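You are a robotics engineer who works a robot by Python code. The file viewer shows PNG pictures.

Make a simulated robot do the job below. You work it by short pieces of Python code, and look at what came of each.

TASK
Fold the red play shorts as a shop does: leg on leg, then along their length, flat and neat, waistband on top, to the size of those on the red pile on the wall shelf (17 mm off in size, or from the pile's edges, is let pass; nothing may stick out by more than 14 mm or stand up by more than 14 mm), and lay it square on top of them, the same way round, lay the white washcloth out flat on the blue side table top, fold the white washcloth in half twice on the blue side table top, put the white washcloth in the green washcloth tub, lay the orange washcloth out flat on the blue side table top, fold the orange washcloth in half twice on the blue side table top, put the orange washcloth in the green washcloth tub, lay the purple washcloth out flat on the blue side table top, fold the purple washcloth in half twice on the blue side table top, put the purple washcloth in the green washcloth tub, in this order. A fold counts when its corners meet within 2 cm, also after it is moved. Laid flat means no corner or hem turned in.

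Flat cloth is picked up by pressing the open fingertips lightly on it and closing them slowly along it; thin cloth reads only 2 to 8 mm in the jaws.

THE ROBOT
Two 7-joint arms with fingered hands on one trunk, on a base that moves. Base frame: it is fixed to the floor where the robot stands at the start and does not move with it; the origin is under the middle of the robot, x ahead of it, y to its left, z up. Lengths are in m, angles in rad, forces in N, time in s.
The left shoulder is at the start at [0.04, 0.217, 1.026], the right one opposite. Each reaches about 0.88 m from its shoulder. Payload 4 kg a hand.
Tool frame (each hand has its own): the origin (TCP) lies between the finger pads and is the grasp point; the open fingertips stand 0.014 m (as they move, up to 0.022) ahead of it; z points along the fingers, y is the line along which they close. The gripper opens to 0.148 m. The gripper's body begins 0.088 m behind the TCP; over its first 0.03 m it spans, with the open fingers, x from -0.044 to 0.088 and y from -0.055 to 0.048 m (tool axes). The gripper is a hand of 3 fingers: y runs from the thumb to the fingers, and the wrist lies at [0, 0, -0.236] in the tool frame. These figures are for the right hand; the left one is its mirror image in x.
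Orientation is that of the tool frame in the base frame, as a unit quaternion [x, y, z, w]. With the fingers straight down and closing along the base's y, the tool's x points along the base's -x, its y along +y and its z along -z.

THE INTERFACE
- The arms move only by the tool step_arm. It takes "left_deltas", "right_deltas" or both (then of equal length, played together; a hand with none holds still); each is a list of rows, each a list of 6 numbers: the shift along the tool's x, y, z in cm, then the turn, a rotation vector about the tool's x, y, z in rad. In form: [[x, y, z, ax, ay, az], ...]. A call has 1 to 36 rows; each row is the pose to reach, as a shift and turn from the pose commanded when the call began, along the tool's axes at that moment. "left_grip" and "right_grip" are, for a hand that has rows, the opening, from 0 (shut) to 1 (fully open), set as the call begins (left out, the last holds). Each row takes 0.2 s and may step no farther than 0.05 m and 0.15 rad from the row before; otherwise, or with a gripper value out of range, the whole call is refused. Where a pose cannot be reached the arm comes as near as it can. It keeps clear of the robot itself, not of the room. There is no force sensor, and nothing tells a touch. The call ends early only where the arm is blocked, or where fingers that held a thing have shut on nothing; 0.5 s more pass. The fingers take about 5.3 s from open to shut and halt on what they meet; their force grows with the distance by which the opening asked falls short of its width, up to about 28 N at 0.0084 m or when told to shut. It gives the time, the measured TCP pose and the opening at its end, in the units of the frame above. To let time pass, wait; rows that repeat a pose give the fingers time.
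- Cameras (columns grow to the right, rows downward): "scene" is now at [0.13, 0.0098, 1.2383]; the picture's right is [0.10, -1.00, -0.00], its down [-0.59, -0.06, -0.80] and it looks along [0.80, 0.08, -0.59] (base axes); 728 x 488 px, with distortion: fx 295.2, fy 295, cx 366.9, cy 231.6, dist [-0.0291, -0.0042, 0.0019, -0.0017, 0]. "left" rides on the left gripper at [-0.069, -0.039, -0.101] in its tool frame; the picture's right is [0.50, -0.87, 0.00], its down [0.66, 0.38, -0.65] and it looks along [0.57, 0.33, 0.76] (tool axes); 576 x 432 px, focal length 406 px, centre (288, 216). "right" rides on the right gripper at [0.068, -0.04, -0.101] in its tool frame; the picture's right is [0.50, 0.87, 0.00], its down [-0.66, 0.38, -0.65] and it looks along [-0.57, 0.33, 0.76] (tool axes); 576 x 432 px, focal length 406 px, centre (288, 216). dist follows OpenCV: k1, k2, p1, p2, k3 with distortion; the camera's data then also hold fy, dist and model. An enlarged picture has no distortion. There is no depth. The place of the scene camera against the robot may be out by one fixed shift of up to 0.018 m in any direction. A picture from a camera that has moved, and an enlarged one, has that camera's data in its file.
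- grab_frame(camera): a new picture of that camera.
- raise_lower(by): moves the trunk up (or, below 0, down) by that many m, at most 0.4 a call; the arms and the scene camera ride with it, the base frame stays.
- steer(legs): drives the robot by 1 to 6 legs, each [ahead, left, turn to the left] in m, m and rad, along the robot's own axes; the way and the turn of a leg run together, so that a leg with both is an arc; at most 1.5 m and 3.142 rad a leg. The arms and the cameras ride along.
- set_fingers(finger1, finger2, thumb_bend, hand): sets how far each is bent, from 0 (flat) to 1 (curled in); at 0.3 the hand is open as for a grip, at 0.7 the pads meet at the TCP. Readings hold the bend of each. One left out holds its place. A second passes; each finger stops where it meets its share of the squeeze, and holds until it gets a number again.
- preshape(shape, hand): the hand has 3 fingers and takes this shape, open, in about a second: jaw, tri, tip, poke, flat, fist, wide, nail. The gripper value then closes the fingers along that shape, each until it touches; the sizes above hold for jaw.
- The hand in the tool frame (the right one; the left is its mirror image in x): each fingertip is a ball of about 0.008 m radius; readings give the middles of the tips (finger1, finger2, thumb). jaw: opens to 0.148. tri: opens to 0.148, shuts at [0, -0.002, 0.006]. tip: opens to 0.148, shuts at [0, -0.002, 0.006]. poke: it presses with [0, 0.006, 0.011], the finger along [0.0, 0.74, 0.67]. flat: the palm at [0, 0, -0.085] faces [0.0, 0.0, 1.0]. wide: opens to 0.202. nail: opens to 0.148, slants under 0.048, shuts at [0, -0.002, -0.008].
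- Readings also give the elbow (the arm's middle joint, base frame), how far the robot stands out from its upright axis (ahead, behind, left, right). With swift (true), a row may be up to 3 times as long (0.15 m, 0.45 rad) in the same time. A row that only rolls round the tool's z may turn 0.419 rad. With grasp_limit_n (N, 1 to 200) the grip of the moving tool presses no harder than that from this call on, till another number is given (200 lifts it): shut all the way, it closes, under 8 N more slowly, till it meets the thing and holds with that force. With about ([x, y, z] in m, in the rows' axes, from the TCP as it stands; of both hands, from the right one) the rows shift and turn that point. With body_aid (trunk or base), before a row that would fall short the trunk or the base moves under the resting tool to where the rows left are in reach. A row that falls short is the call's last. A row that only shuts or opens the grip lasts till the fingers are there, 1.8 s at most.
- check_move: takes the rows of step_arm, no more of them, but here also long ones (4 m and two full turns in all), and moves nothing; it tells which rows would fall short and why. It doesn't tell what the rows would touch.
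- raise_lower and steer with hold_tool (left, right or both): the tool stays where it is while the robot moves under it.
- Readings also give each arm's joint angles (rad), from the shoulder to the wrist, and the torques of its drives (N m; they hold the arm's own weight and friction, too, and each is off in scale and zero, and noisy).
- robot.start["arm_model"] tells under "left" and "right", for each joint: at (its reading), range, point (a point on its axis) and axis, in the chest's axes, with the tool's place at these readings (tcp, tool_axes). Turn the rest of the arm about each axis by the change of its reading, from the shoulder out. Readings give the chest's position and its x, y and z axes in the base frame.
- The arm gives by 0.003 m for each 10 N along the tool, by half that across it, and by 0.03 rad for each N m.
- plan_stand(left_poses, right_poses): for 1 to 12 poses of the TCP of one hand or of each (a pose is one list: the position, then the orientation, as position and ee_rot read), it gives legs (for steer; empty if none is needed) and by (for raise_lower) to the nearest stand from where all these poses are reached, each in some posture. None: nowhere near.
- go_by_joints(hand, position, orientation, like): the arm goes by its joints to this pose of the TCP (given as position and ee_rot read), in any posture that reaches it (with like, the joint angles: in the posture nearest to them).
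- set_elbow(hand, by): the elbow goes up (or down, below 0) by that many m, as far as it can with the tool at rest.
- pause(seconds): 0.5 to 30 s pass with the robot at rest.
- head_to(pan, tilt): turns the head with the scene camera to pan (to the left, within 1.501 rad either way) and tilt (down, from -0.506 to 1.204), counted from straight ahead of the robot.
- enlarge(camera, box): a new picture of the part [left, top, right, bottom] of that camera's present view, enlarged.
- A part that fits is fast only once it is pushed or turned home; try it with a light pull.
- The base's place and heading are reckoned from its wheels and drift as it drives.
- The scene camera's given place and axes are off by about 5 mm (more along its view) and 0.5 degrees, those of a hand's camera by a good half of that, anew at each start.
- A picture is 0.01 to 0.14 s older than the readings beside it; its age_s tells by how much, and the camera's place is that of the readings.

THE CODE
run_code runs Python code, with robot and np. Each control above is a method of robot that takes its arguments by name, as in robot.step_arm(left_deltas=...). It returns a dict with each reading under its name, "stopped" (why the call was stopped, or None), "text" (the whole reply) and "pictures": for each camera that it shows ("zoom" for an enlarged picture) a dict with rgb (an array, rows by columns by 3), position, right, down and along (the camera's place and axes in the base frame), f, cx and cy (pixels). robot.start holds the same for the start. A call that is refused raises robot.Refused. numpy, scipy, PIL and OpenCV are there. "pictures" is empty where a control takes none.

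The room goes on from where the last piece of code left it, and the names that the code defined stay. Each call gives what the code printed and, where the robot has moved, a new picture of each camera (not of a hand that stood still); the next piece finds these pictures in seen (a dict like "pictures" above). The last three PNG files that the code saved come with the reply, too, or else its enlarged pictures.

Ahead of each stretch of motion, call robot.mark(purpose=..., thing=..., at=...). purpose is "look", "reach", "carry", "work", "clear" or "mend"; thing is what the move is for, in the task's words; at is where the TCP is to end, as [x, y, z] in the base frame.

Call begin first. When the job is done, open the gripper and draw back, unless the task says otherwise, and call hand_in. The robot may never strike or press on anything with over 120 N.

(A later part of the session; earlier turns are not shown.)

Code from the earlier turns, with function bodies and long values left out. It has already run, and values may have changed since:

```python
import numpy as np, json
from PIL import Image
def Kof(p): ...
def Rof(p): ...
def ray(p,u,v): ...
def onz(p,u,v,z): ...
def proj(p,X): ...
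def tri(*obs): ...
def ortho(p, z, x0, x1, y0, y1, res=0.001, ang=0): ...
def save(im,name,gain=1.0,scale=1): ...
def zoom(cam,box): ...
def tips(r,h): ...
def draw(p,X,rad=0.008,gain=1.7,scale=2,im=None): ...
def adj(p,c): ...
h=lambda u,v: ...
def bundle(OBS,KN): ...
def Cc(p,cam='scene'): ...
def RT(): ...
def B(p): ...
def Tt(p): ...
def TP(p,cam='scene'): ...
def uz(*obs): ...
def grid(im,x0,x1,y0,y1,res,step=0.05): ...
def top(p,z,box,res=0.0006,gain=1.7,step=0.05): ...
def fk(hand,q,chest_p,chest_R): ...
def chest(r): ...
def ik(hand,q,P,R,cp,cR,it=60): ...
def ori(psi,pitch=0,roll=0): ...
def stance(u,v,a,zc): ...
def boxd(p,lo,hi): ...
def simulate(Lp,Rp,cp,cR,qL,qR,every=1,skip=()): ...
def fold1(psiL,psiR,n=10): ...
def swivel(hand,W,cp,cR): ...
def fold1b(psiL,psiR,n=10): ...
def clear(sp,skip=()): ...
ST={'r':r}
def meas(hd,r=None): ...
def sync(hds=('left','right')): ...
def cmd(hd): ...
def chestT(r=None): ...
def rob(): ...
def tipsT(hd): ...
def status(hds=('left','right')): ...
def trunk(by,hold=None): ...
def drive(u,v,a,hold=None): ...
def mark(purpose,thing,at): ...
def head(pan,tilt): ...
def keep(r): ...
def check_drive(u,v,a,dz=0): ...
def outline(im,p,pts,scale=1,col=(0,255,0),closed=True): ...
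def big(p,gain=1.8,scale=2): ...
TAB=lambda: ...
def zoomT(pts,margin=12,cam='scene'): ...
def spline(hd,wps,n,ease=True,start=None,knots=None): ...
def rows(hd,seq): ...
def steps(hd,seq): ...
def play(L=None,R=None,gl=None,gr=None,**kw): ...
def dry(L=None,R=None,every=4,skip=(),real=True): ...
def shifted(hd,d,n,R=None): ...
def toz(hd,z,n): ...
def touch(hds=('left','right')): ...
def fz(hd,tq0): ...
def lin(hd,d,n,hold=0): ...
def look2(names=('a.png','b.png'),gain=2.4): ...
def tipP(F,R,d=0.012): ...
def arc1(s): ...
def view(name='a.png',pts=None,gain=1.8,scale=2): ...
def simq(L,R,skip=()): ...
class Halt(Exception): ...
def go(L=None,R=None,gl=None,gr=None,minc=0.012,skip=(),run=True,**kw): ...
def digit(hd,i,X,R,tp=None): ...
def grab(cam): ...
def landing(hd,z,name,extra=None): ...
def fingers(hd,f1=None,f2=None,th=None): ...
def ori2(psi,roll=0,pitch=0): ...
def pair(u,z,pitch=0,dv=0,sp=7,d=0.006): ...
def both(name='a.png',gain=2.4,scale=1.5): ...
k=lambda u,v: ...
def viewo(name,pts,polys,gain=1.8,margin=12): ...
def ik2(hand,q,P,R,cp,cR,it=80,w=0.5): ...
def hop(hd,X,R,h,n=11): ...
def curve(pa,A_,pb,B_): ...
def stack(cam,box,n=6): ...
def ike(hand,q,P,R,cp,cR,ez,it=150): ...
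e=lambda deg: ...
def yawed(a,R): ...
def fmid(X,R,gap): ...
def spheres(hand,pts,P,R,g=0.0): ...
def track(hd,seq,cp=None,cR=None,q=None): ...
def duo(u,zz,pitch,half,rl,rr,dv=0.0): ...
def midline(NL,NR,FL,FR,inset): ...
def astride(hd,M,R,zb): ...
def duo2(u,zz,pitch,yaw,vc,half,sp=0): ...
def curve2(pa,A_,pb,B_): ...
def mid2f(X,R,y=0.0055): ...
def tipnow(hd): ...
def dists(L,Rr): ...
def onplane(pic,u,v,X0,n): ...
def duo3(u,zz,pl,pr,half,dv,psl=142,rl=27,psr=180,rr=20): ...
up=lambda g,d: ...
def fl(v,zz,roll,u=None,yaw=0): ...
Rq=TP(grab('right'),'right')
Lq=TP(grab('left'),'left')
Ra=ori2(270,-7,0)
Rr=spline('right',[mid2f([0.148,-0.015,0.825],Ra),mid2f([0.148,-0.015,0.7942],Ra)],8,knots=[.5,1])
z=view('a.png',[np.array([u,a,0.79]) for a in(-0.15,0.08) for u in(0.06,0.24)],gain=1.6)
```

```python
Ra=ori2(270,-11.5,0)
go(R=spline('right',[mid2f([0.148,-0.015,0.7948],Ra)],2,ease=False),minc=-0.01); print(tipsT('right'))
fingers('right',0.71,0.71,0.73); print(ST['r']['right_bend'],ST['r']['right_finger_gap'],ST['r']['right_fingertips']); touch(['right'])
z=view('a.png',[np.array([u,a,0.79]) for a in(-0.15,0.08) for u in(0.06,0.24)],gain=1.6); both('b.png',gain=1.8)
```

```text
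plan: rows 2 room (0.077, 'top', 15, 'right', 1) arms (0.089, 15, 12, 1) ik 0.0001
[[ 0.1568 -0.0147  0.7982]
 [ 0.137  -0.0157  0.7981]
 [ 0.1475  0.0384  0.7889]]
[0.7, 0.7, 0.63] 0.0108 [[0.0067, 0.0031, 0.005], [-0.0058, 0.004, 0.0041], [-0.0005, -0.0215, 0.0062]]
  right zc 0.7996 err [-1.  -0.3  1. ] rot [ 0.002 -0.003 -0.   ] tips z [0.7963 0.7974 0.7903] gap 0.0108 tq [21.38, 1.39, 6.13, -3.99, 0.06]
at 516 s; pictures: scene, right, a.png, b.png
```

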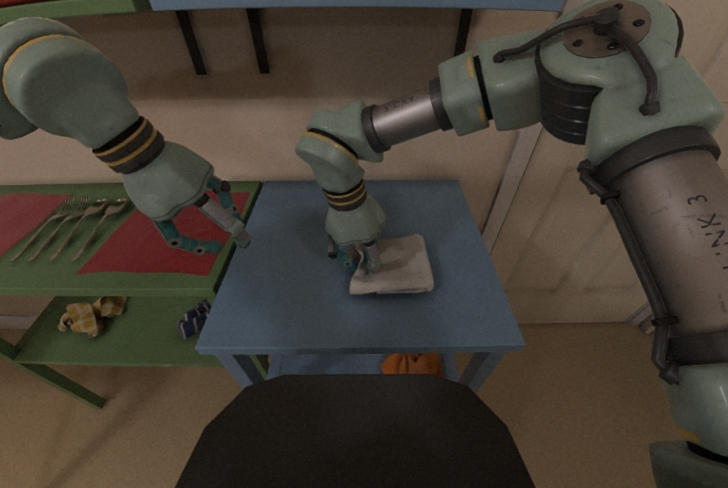

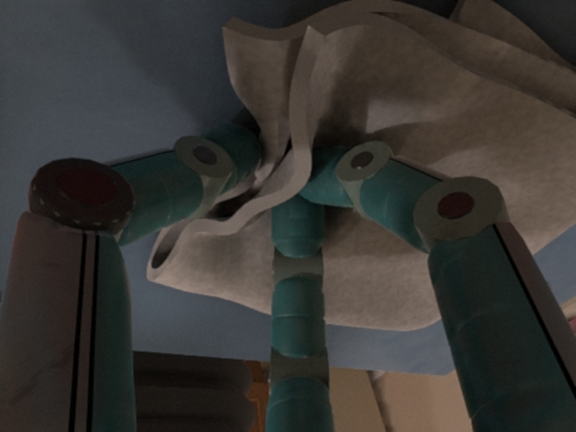

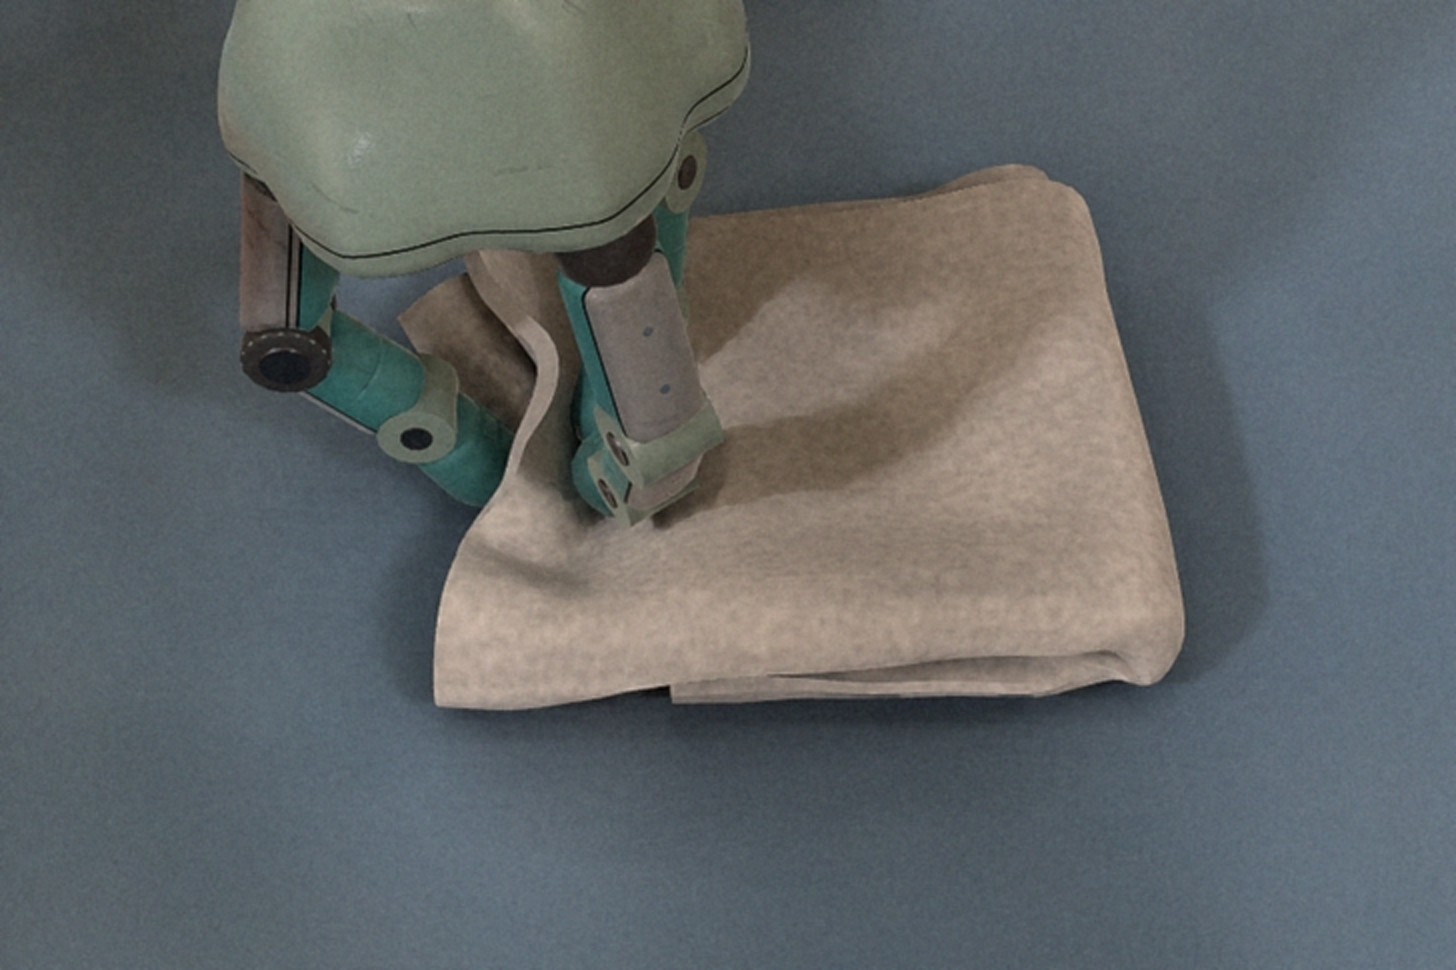

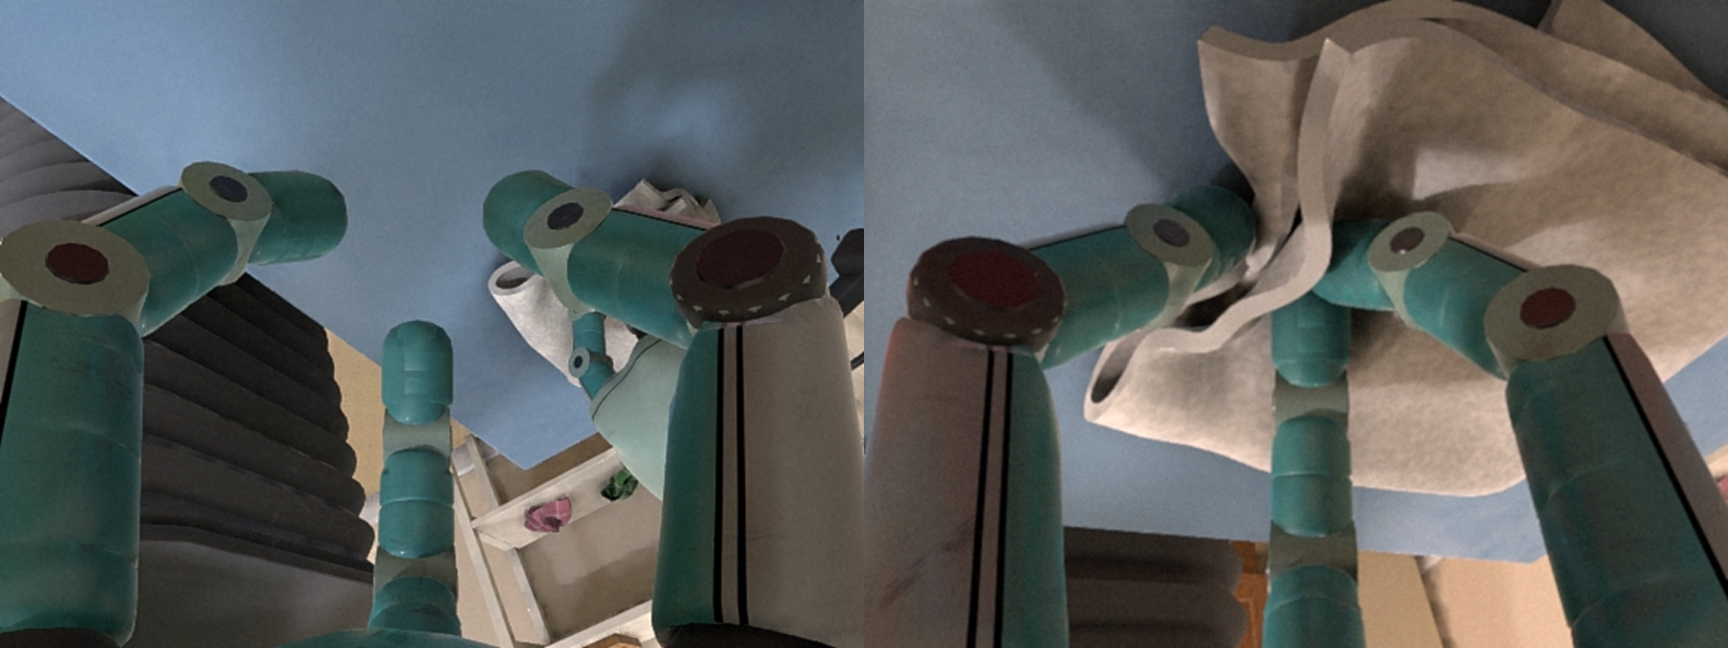

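```python
fingers('right',0.71,0.71,0.73); print(ST['r']['right_bend'],ST['r']['right_finger_gap'],ST['r']['right_fingertips'])
UC=0.115
W=[fl(-0.02,0.835,-10,u=0.148),fl(-0.06,0.905,-6,u=0.145),fl(-0.075,0.985,0,u=0.13),fl(-0.10,1.035,2,u=0.118),fl(-0.235,1.04,3)]
Rr=spline('right',W,24)
dry(R=Rr)
```

```text
[0.7, 0.69, 0.69] 0.0055 [[0.0063, 0.007, 0.0058], [-0.007, 0.0065, 0.0066], [0.0003, -0.0126, 0.0068]]
right rows 24 max step (np.float64(0.0225), 0.023)
0  | l e0.000 q4 2.13 q6 1.50 q7 0.70 elb [-0.08  0.5   1.13] (0.118, 'shelf', 12) | r e0.000 q4 1.58 q6 1.54 q7 -0.71 elb [ 0.05 -0.2   1.15] (0.082, 'top', 15) | arms 0.090 (15, 12)
4  | l e0.000 q4 2.13 q6 1.50 q7 0.70 elb [-0.08  0.5   1.13] (0.118, 'shelf', 12) | r e0.000 q4 1.62 q6 1.60 q7 -0.81 elb [ 0.03 -0.24  1.19] (0.053, 'shelf', 12) | arms 0.136 (15, 12)
8  | l e0.000 q4 2.13 q6 1.50 q7 0.70 elb [-0.08  0.5   1.13] (0.118, 'shelf', 12) | r e0.000 q4 1.64 q6 1.67 q7 -0.94 elb [ 0.   -0.28  1.22] (0.034, 'shelf', 12) | arms 0.183 (15, 15)
12  | l e0.000 q4 2.13 q6 1.50 q7 0.70 elb [-0.08  0.5   1.13] (0.118, 'shelf', 12) | r e0.000 q4 1.61 q6 1.78 q7 -1.06 elb [-0.03 -0.31  1.24] (0.043, 'shelf', 18) | arms 0.216 (15, 15)
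16  | l e0.000 q4 2.13 q6 1.50 q7 0.70 elb [-0.08  0.5   1.13] (0.118, 'shelf', 12) | r e0.000 q4 1.61 q6 1.87 q7 -1.19 elb [-0.06 -0.35  1.26] (0.023, 'shelf', 18) | arms 0.263 (15, 16)
20  | l e0.000 q4 2.13 q6 1.50 q7 0.70 elb [-0.08  0.5   1.13] (0.118, 'shelf', 12) | r e0.000 q4 1.64 q6 1.93 q7 -1.33 elb [-0.08 -0.4   1.25] (0.024, 'shelf', 18) | arms 0.333 (15, 16)
23  | l e0.000 q4 2.13 q6 1.50 q7 0.70 elb [-0.08  0.5   1.13] (0.118, 'shelf', 12) | r e0.000 q4 1.63 q6 1.98 q7 -1.45 elb [-0.1  -0.42  1.24] (0.024, 'shelf', 18) | arms 0.379 (15, 16)
every row is in reach
right fingertips at the last pose, as now bent (base frame): [[0.452, -0.202, 1.04], [0.438, -0.199, 1.04], [0.449, -0.181, 1.04]]
at 517 s; pictures: scene, right
```

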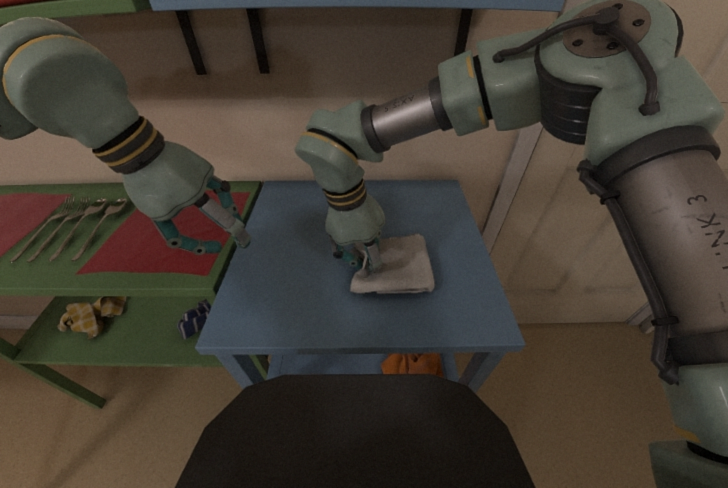

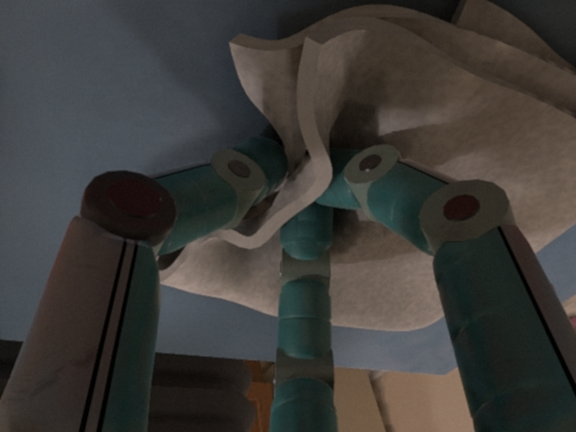

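```python
UC=0.112
go(R=spline('right',[fl(-0.02,0.835,-10,u=0.148),fl(-0.05,0.89,-7,u=0.146)],7),minc=-0.01); print(ST['r']['right_finger_gap'])
z=view('a.png',[np.array([u,a,0.82]) for a in(-0.18,0.08) for u in(0.04,0.27)],gain=1.6); both('b.png',gain=1.8)
```

```text
plan: rows 7 room (0.039, 'shelf', 12, 'right', 6) arms (0.091, 15, 12, 0) ik 0.0001
0.0055
at 519 s; pictures: scene, right, a.png, b.png
```

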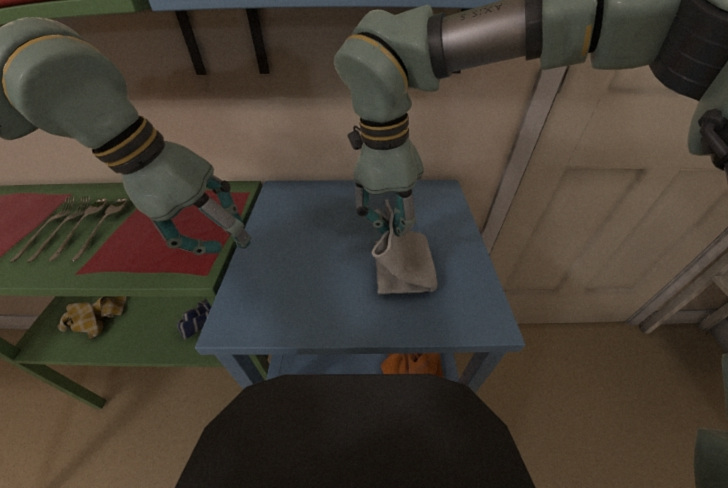

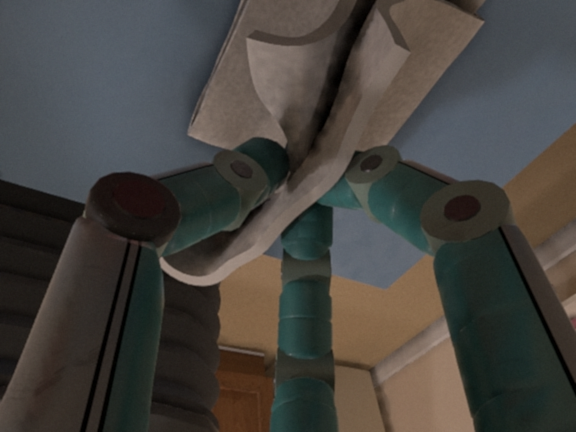

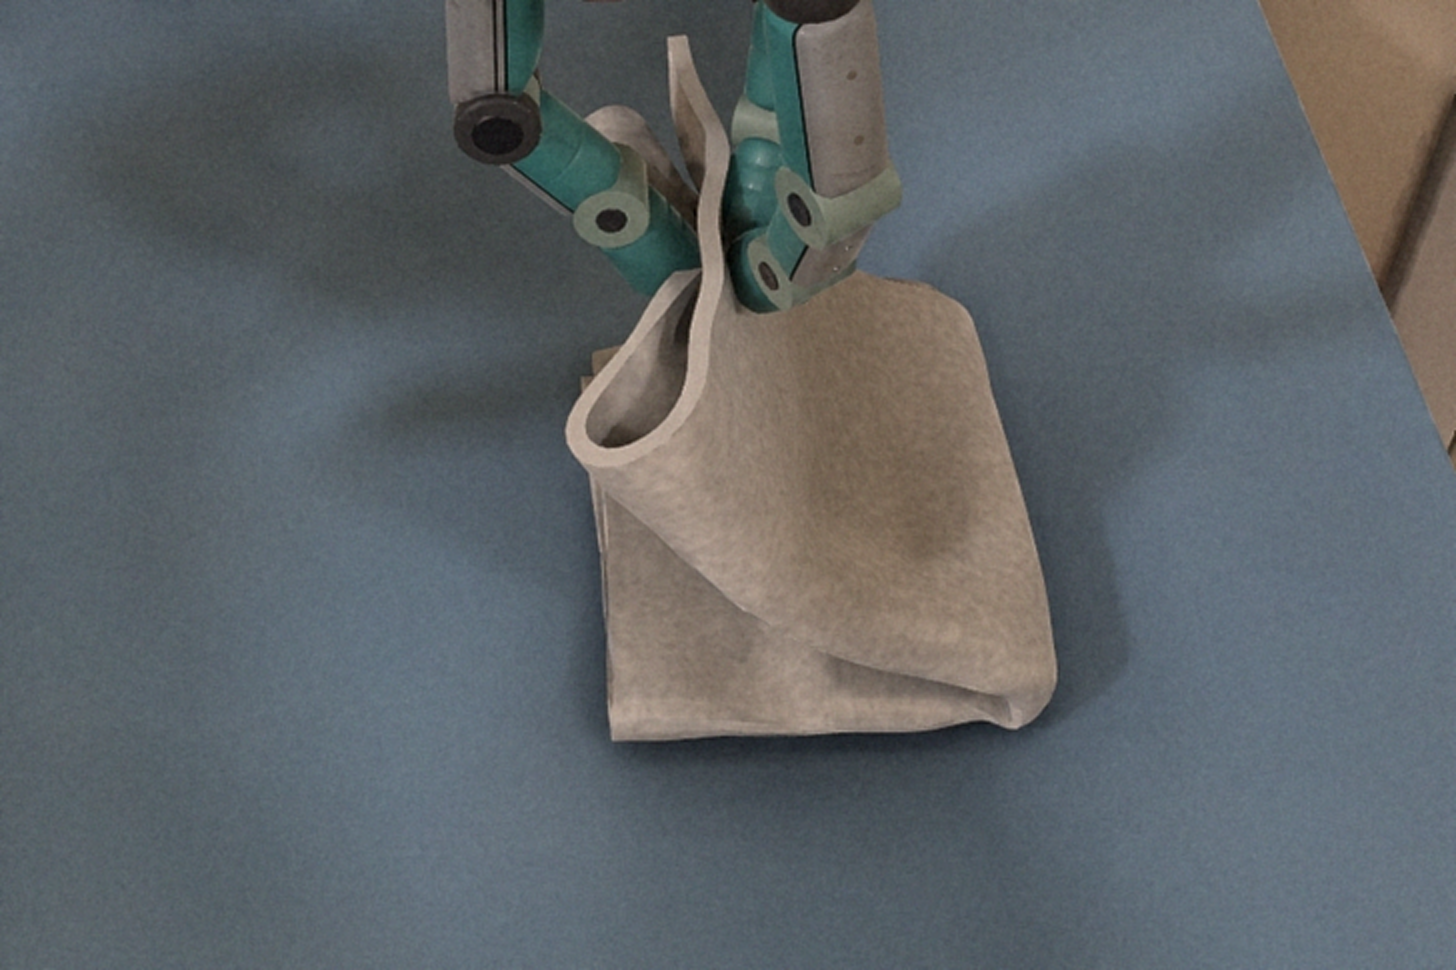

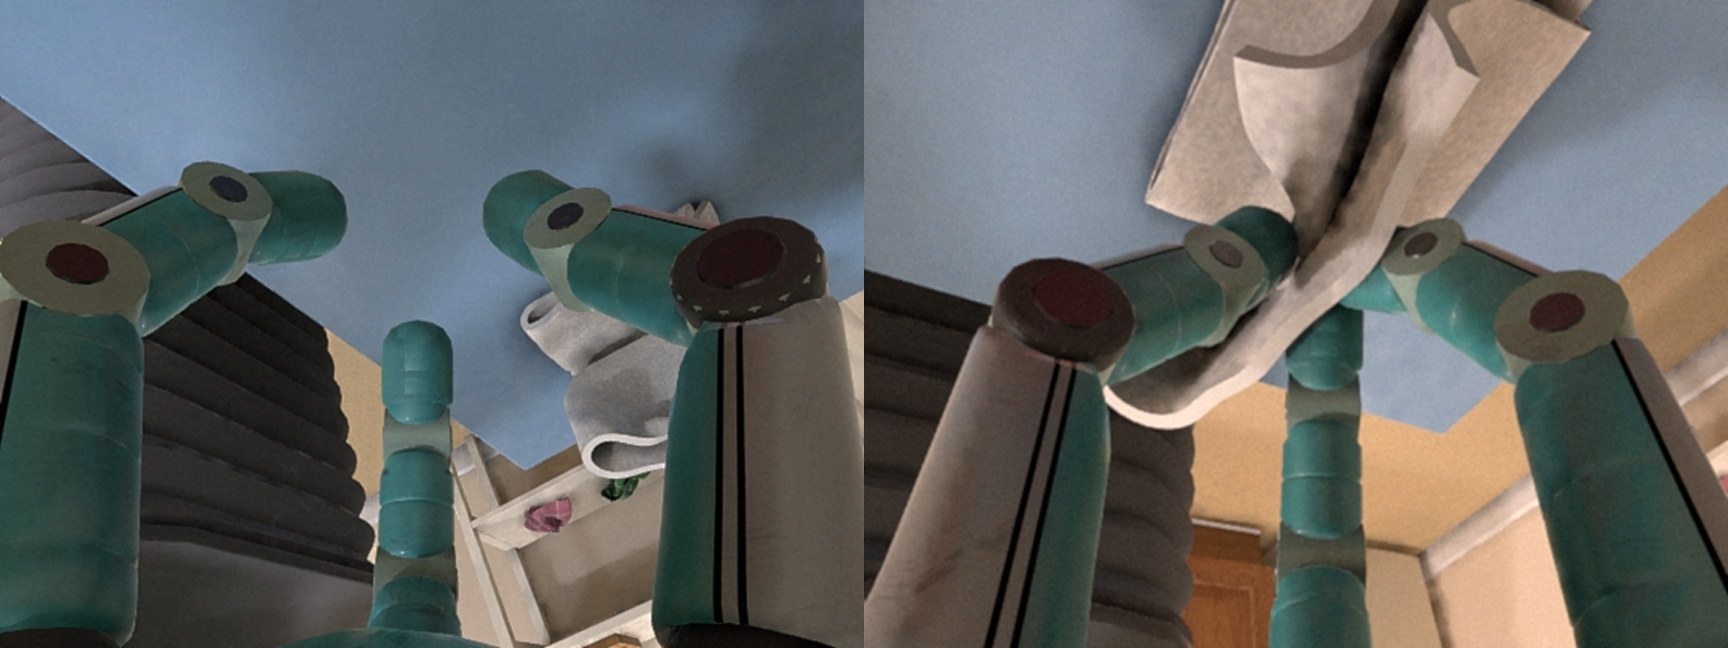

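```python
W=[fl(-0.07,0.975,0,u=0.13),fl(-0.085,1.03,2,u=0.116),fl(-0.15,1.04,3),fl(-0.235,1.036,3)]
Rr=spline('right',W,18)
go(R=Rr+[Rr[-1]]*2); print(ST['r']['right_finger_gap'])
z=view('a.png',[np.array([u,-0.23,zz]) for zz in(0.76,1.07) for u in(0.02,0.22)],gain=1.5); both('b.png',gain=1.8)
```

```text
plan: rows 20 room (0.026, 'shelf', 18, 'right', 8) arms (0.165, 16, 15, 0) ik 0.0001
0.0053
at 525 s; pictures: scene, right, a.png, b.png
```

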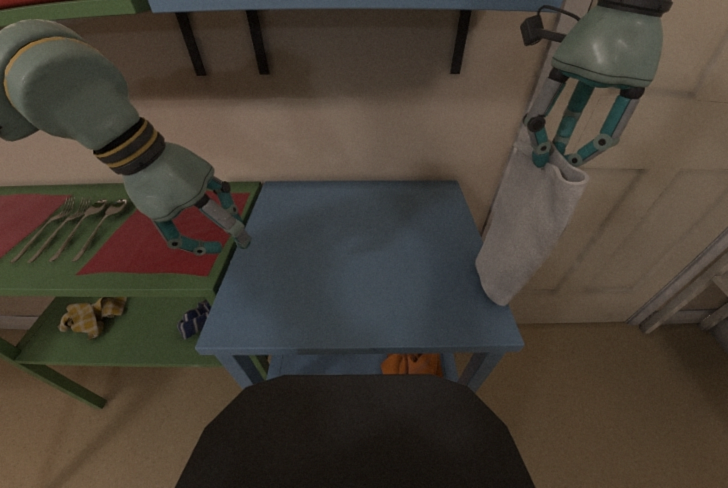

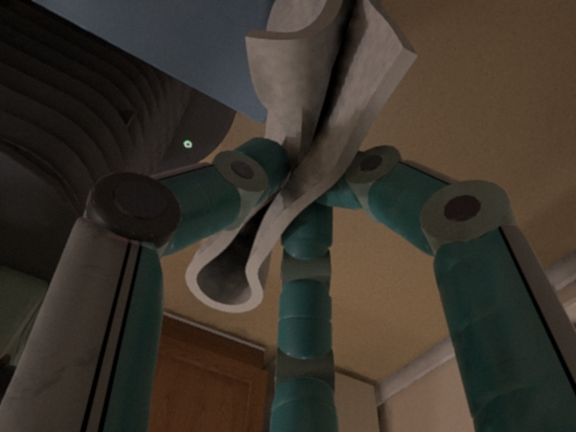

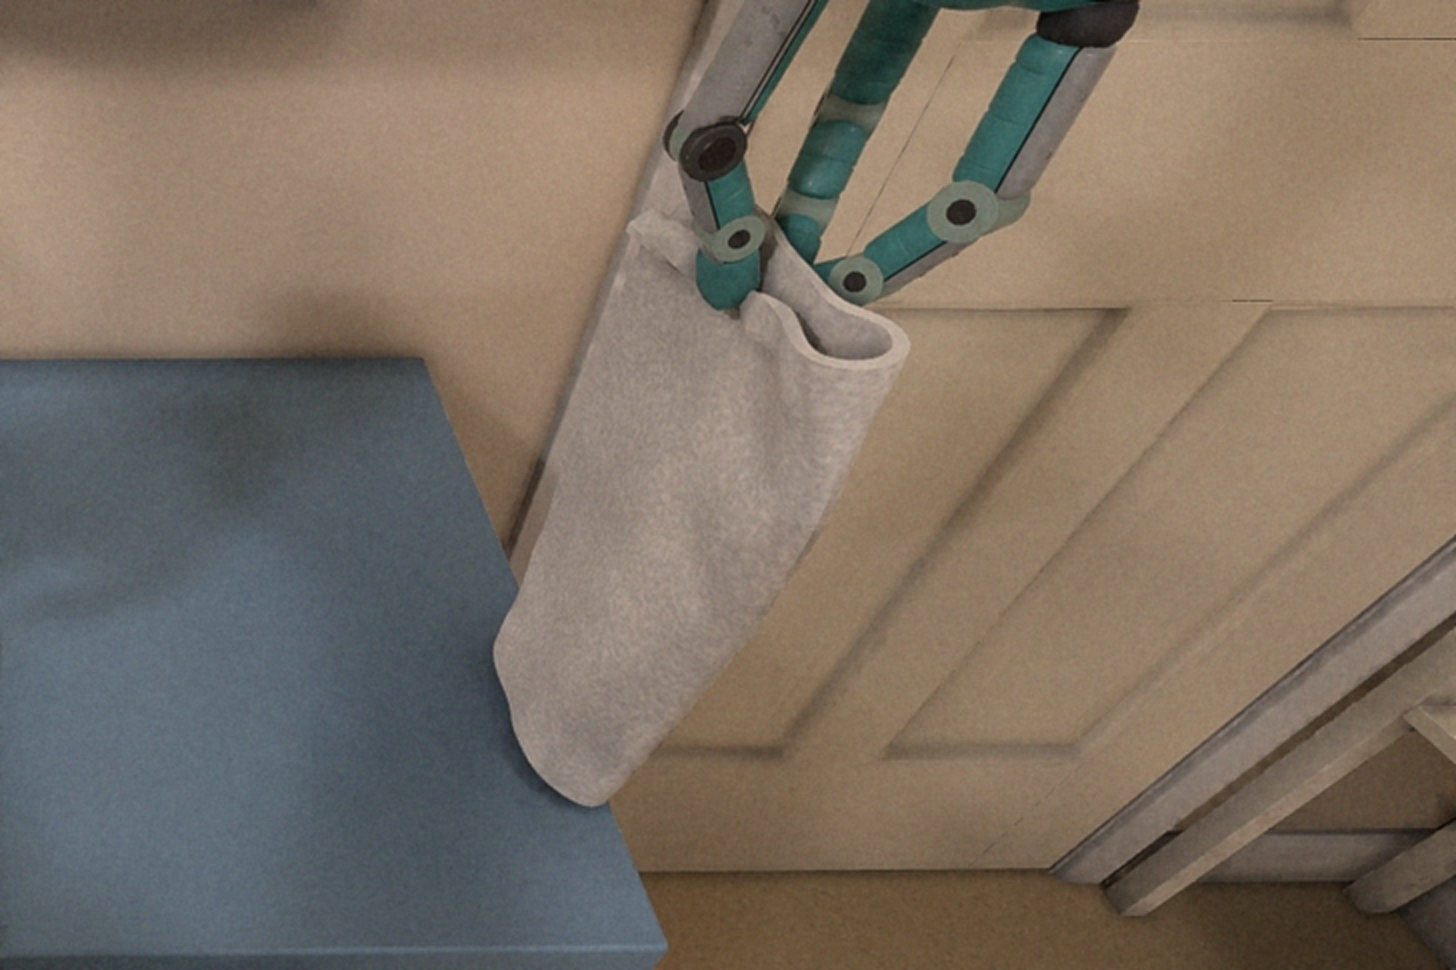

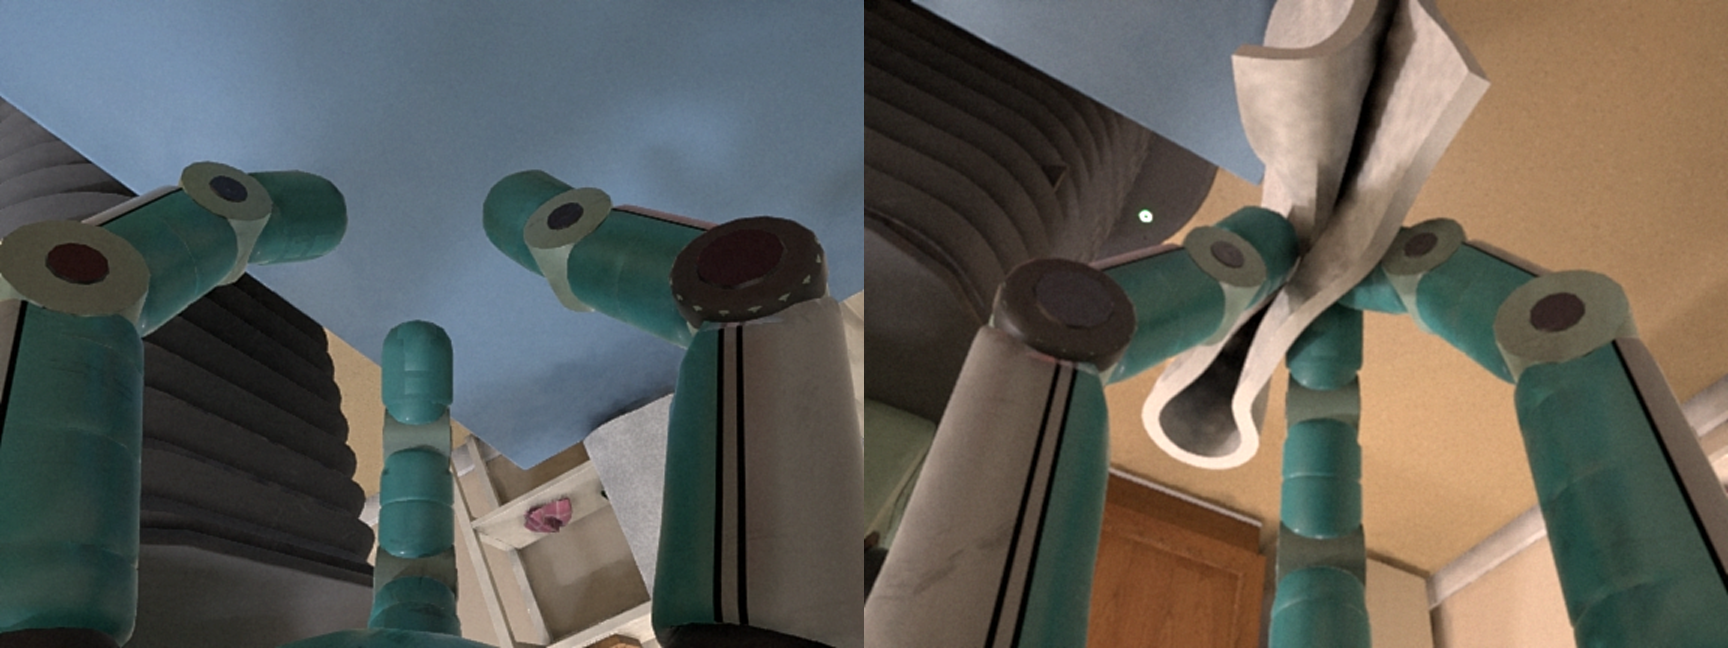

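```python
Lq=TP(grab('left'),'left'); z=view('a.png',[np.array([u,-0.23,zz]) for zz in(0.77,0.88) for u in(0.03,0.2)],gain=1.8)
pl=stack('left',[370,240,470,340],4); Image.fromarray(big(pl,2.2,1.5)).save('b.png')
```

```text
at 525 s; pictures: a.png, b.png
```

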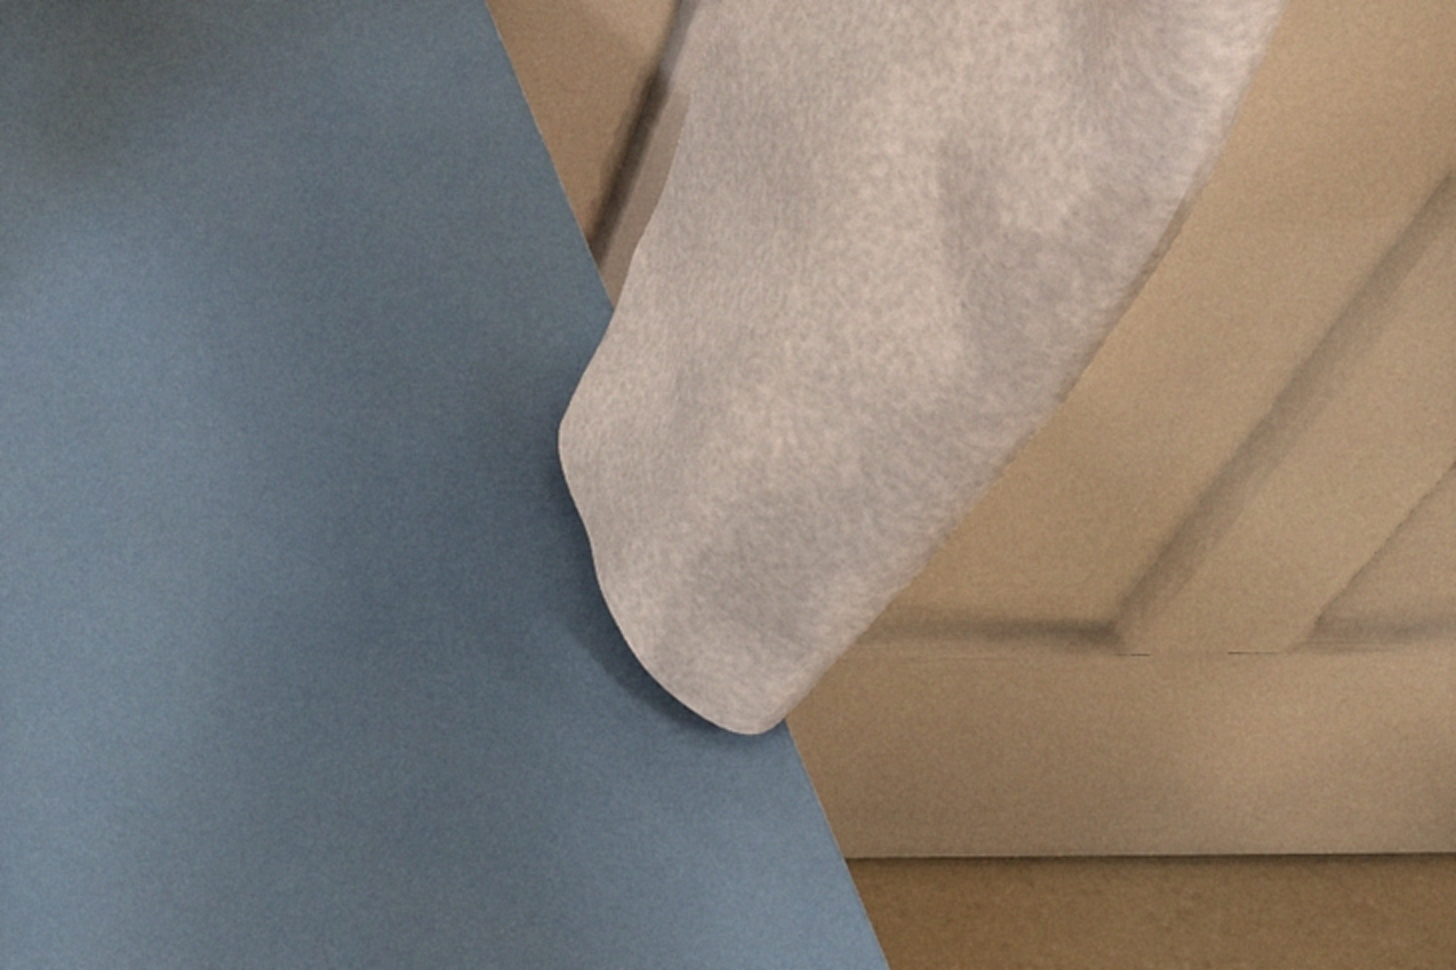

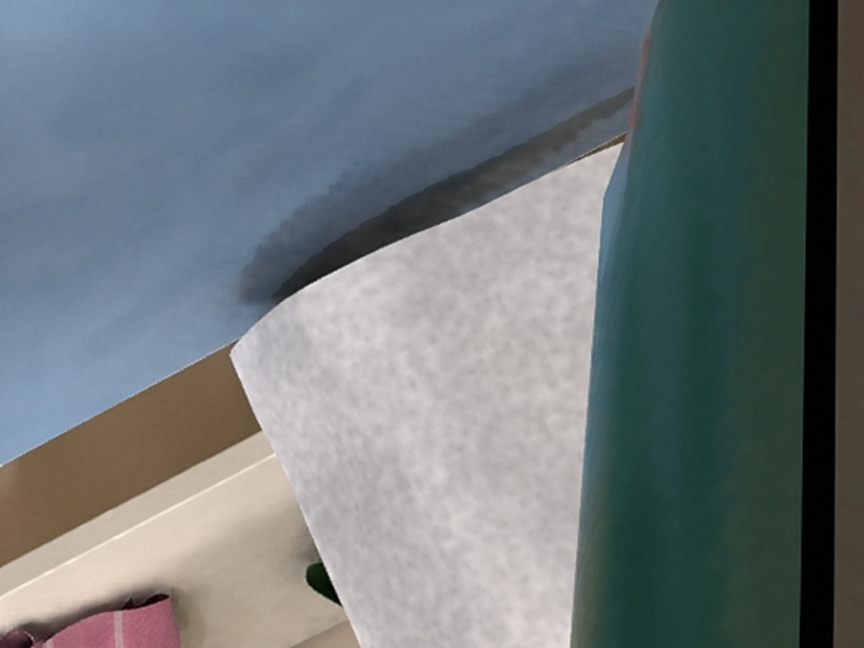

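```python
print(ST['r']['time'],tipnow('right'))
print('tube end',tri((z,*h(755,735)),(pl,*k(230,352))))
W=[fl(-0.212,1.02,2),fl(-0.172,0.988,0),fl(-0.128,0.938,-3),fl(-0.092,0.892,-4)]
Rr=spline('right',W,15)
mark('work','white washcloth',[UC,-0.215,0.81])
go(R=Rr); print(ST['r']['right_finger_gap'])
z=view('a.png',[np.array([u,a,0.80]) for a in(-0.29,-0.02) for u in(0.0,0.24)],gain=1.6); both('b.png',gain=1.8)
```

```text
523.7 [ 0.112 -0.235  1.036]
tube end (array([ 0.0642, -0.2407,  0.7846]), [0.0004, 0.0004])
plan: rows 15 room (0.028, 'shelf', 18, 'right', 0) arms (0.205, 16, 15, 14) ik 0.0001
0.0053
at 529 s; pictures: scene, right, a.png, b.png
```

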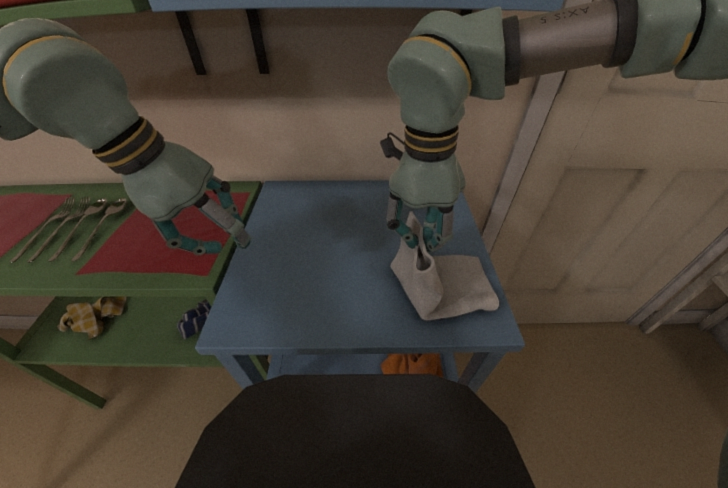

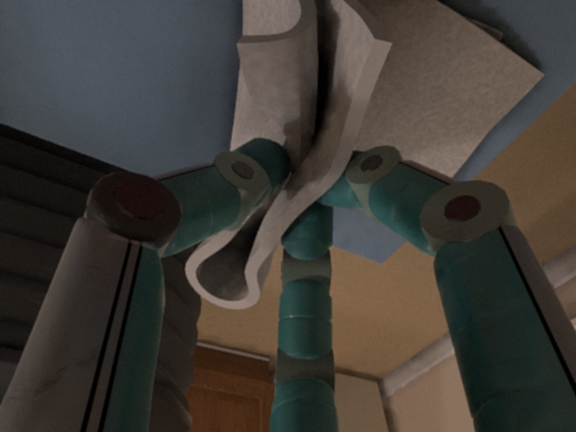

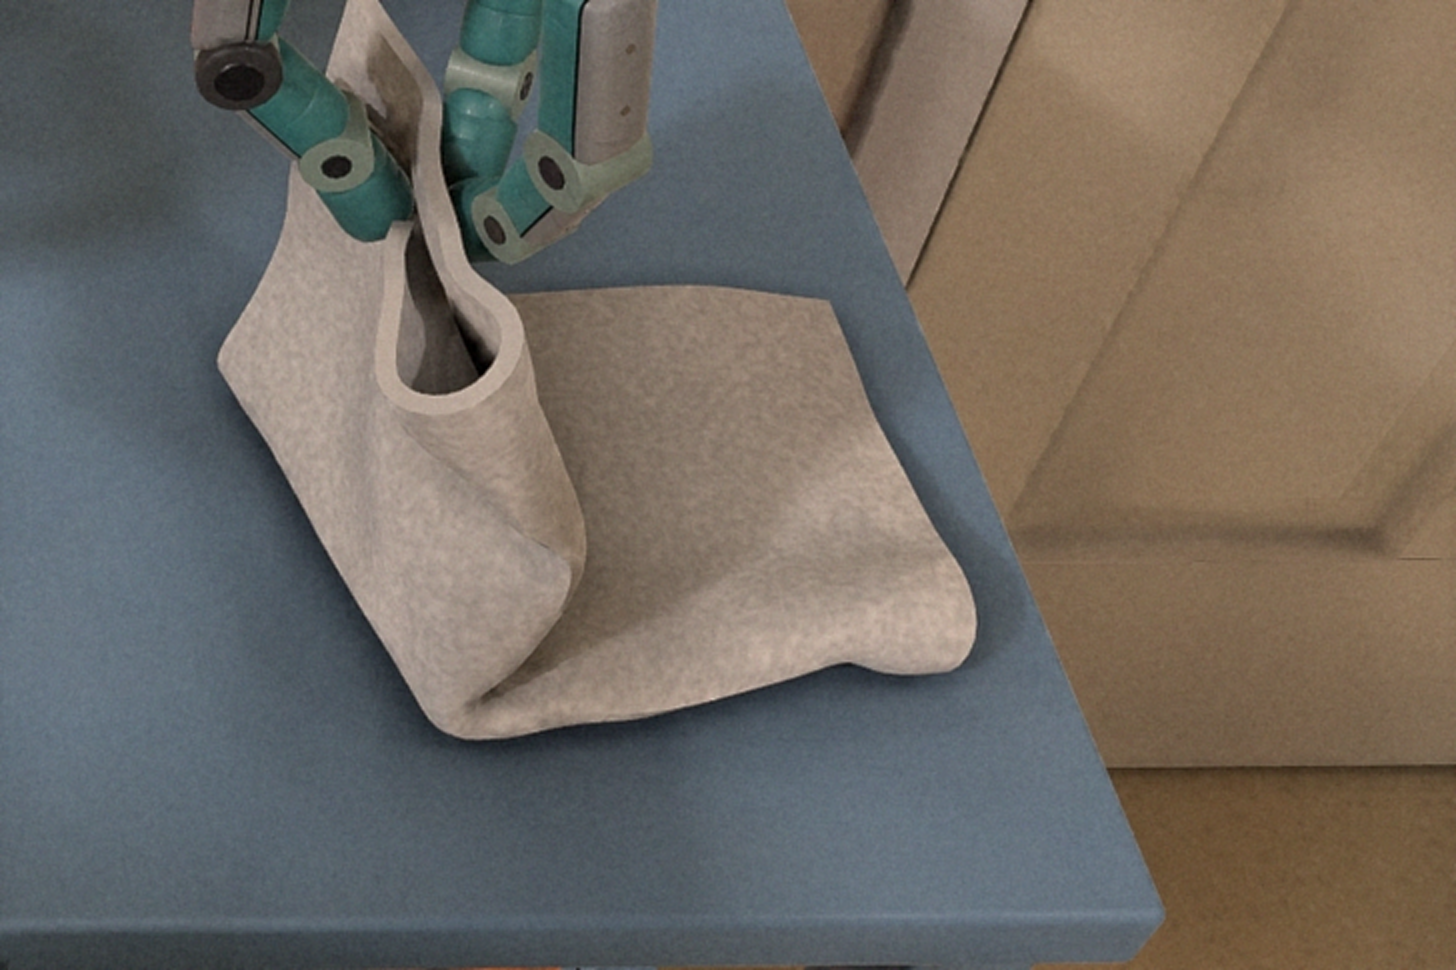

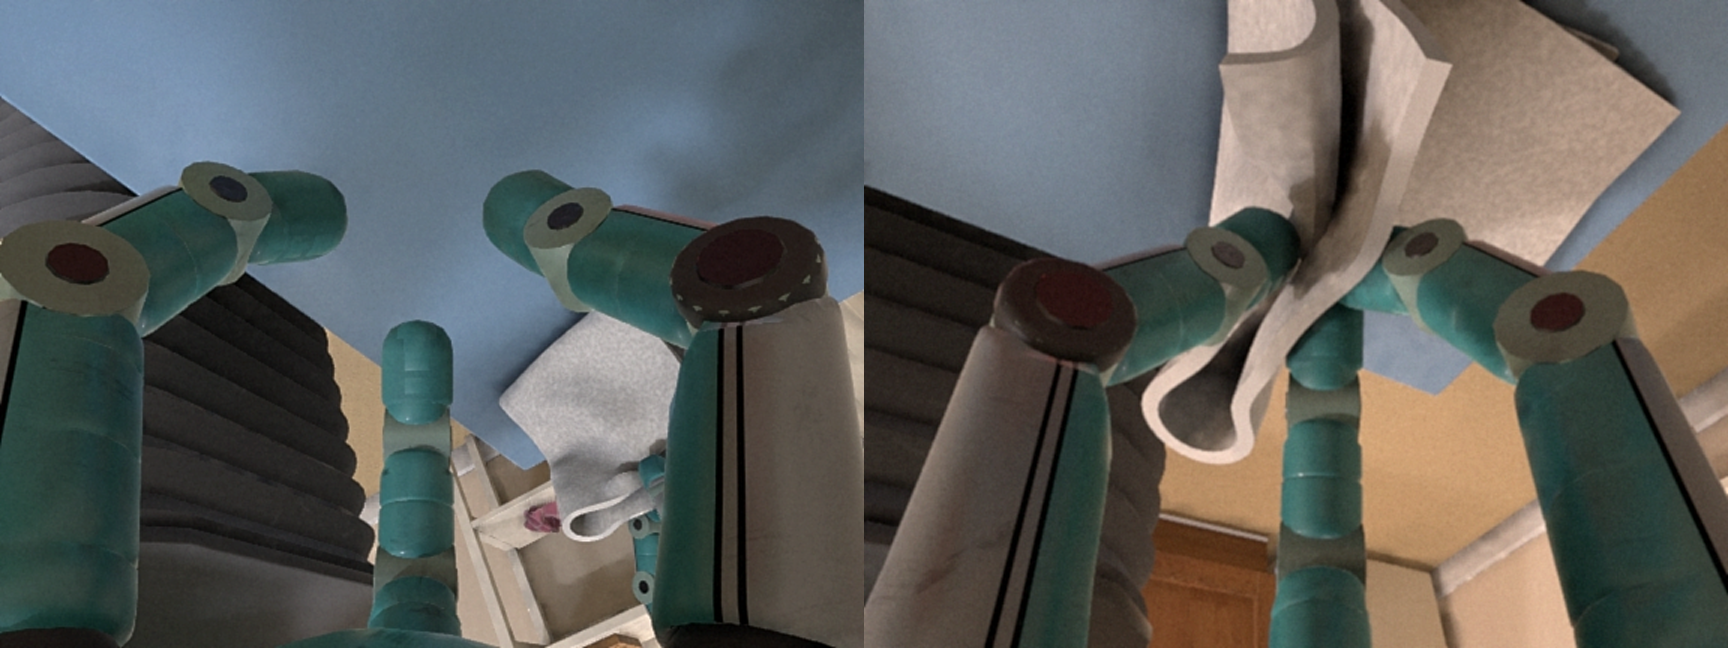

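```python
Rq=TP(grab('right'),'right'); Lq=TP(grab('left'),'left')
print('inner far corner',tri((z,*h(830,300)),(Rq,*k(1680-864,110))))
print('outer far corner',onz(Rq,*k(1618-864,52),0.784),onz(Rq,*k(1618-864,52),0.782))
for nm,px,zz in[('tube end',(965,640),0.79),('hem mid',(880,425),0.788),('near1',(850,662),0.788),('near2',(640,718),0.788),('near kink',(455,735),0.786),('far bend',(220,362),0.79),('far1',(680,287),0.788),('far2',(520,295),0.788)]: print(nm,onz(z,*h(*px),zz))
print('held tube end',tri((z,*h(440,412)),(Rq,*k(1175-864,455))))
print('held far inner',tri((z,*h(362,0)),(Rq,*k(1440-864,65))))
p2=stack('right',[440,0,576,110],4); Image.fromarray(big(p2,2.0,1.5)).save('b.png')
save(top(z,0.788,(0.0,0.23,-0.28,-0.02),res=0.0003),'a.png')
```

```text
inner far corner (array([ 0.1732, -0.2268,  0.7847]), [0.0001, 0.0001])
outer far corner [ 0.1759 -0.1886  0.784 ] [ 0.1759 -0.19    0.782 ]
tube end [ 0.0607 -0.2257  0.79  ]
hem mid [ 0.1267 -0.2259  0.788 ]
near1 [ 0.0562 -0.1974  0.788 ]
near2 [ 0.0419 -0.1443  0.788 ]
near kink [ 0.0391 -0.1011  0.786 ]
far bend [ 0.1479 -0.0538  0.79  ]
far1 [ 0.1756 -0.1846  0.788 ]
far2 [ 0.1729 -0.1393  0.788 ]
held tube end (array([ 0.0448, -0.0858,  0.8992]), [0.0022, 0.0022])
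held far inner (array([ 0.1622, -0.0823,  0.905 ]), [0.0007, 0.0007])
at 529 s; pictures: b.png, a.png
```

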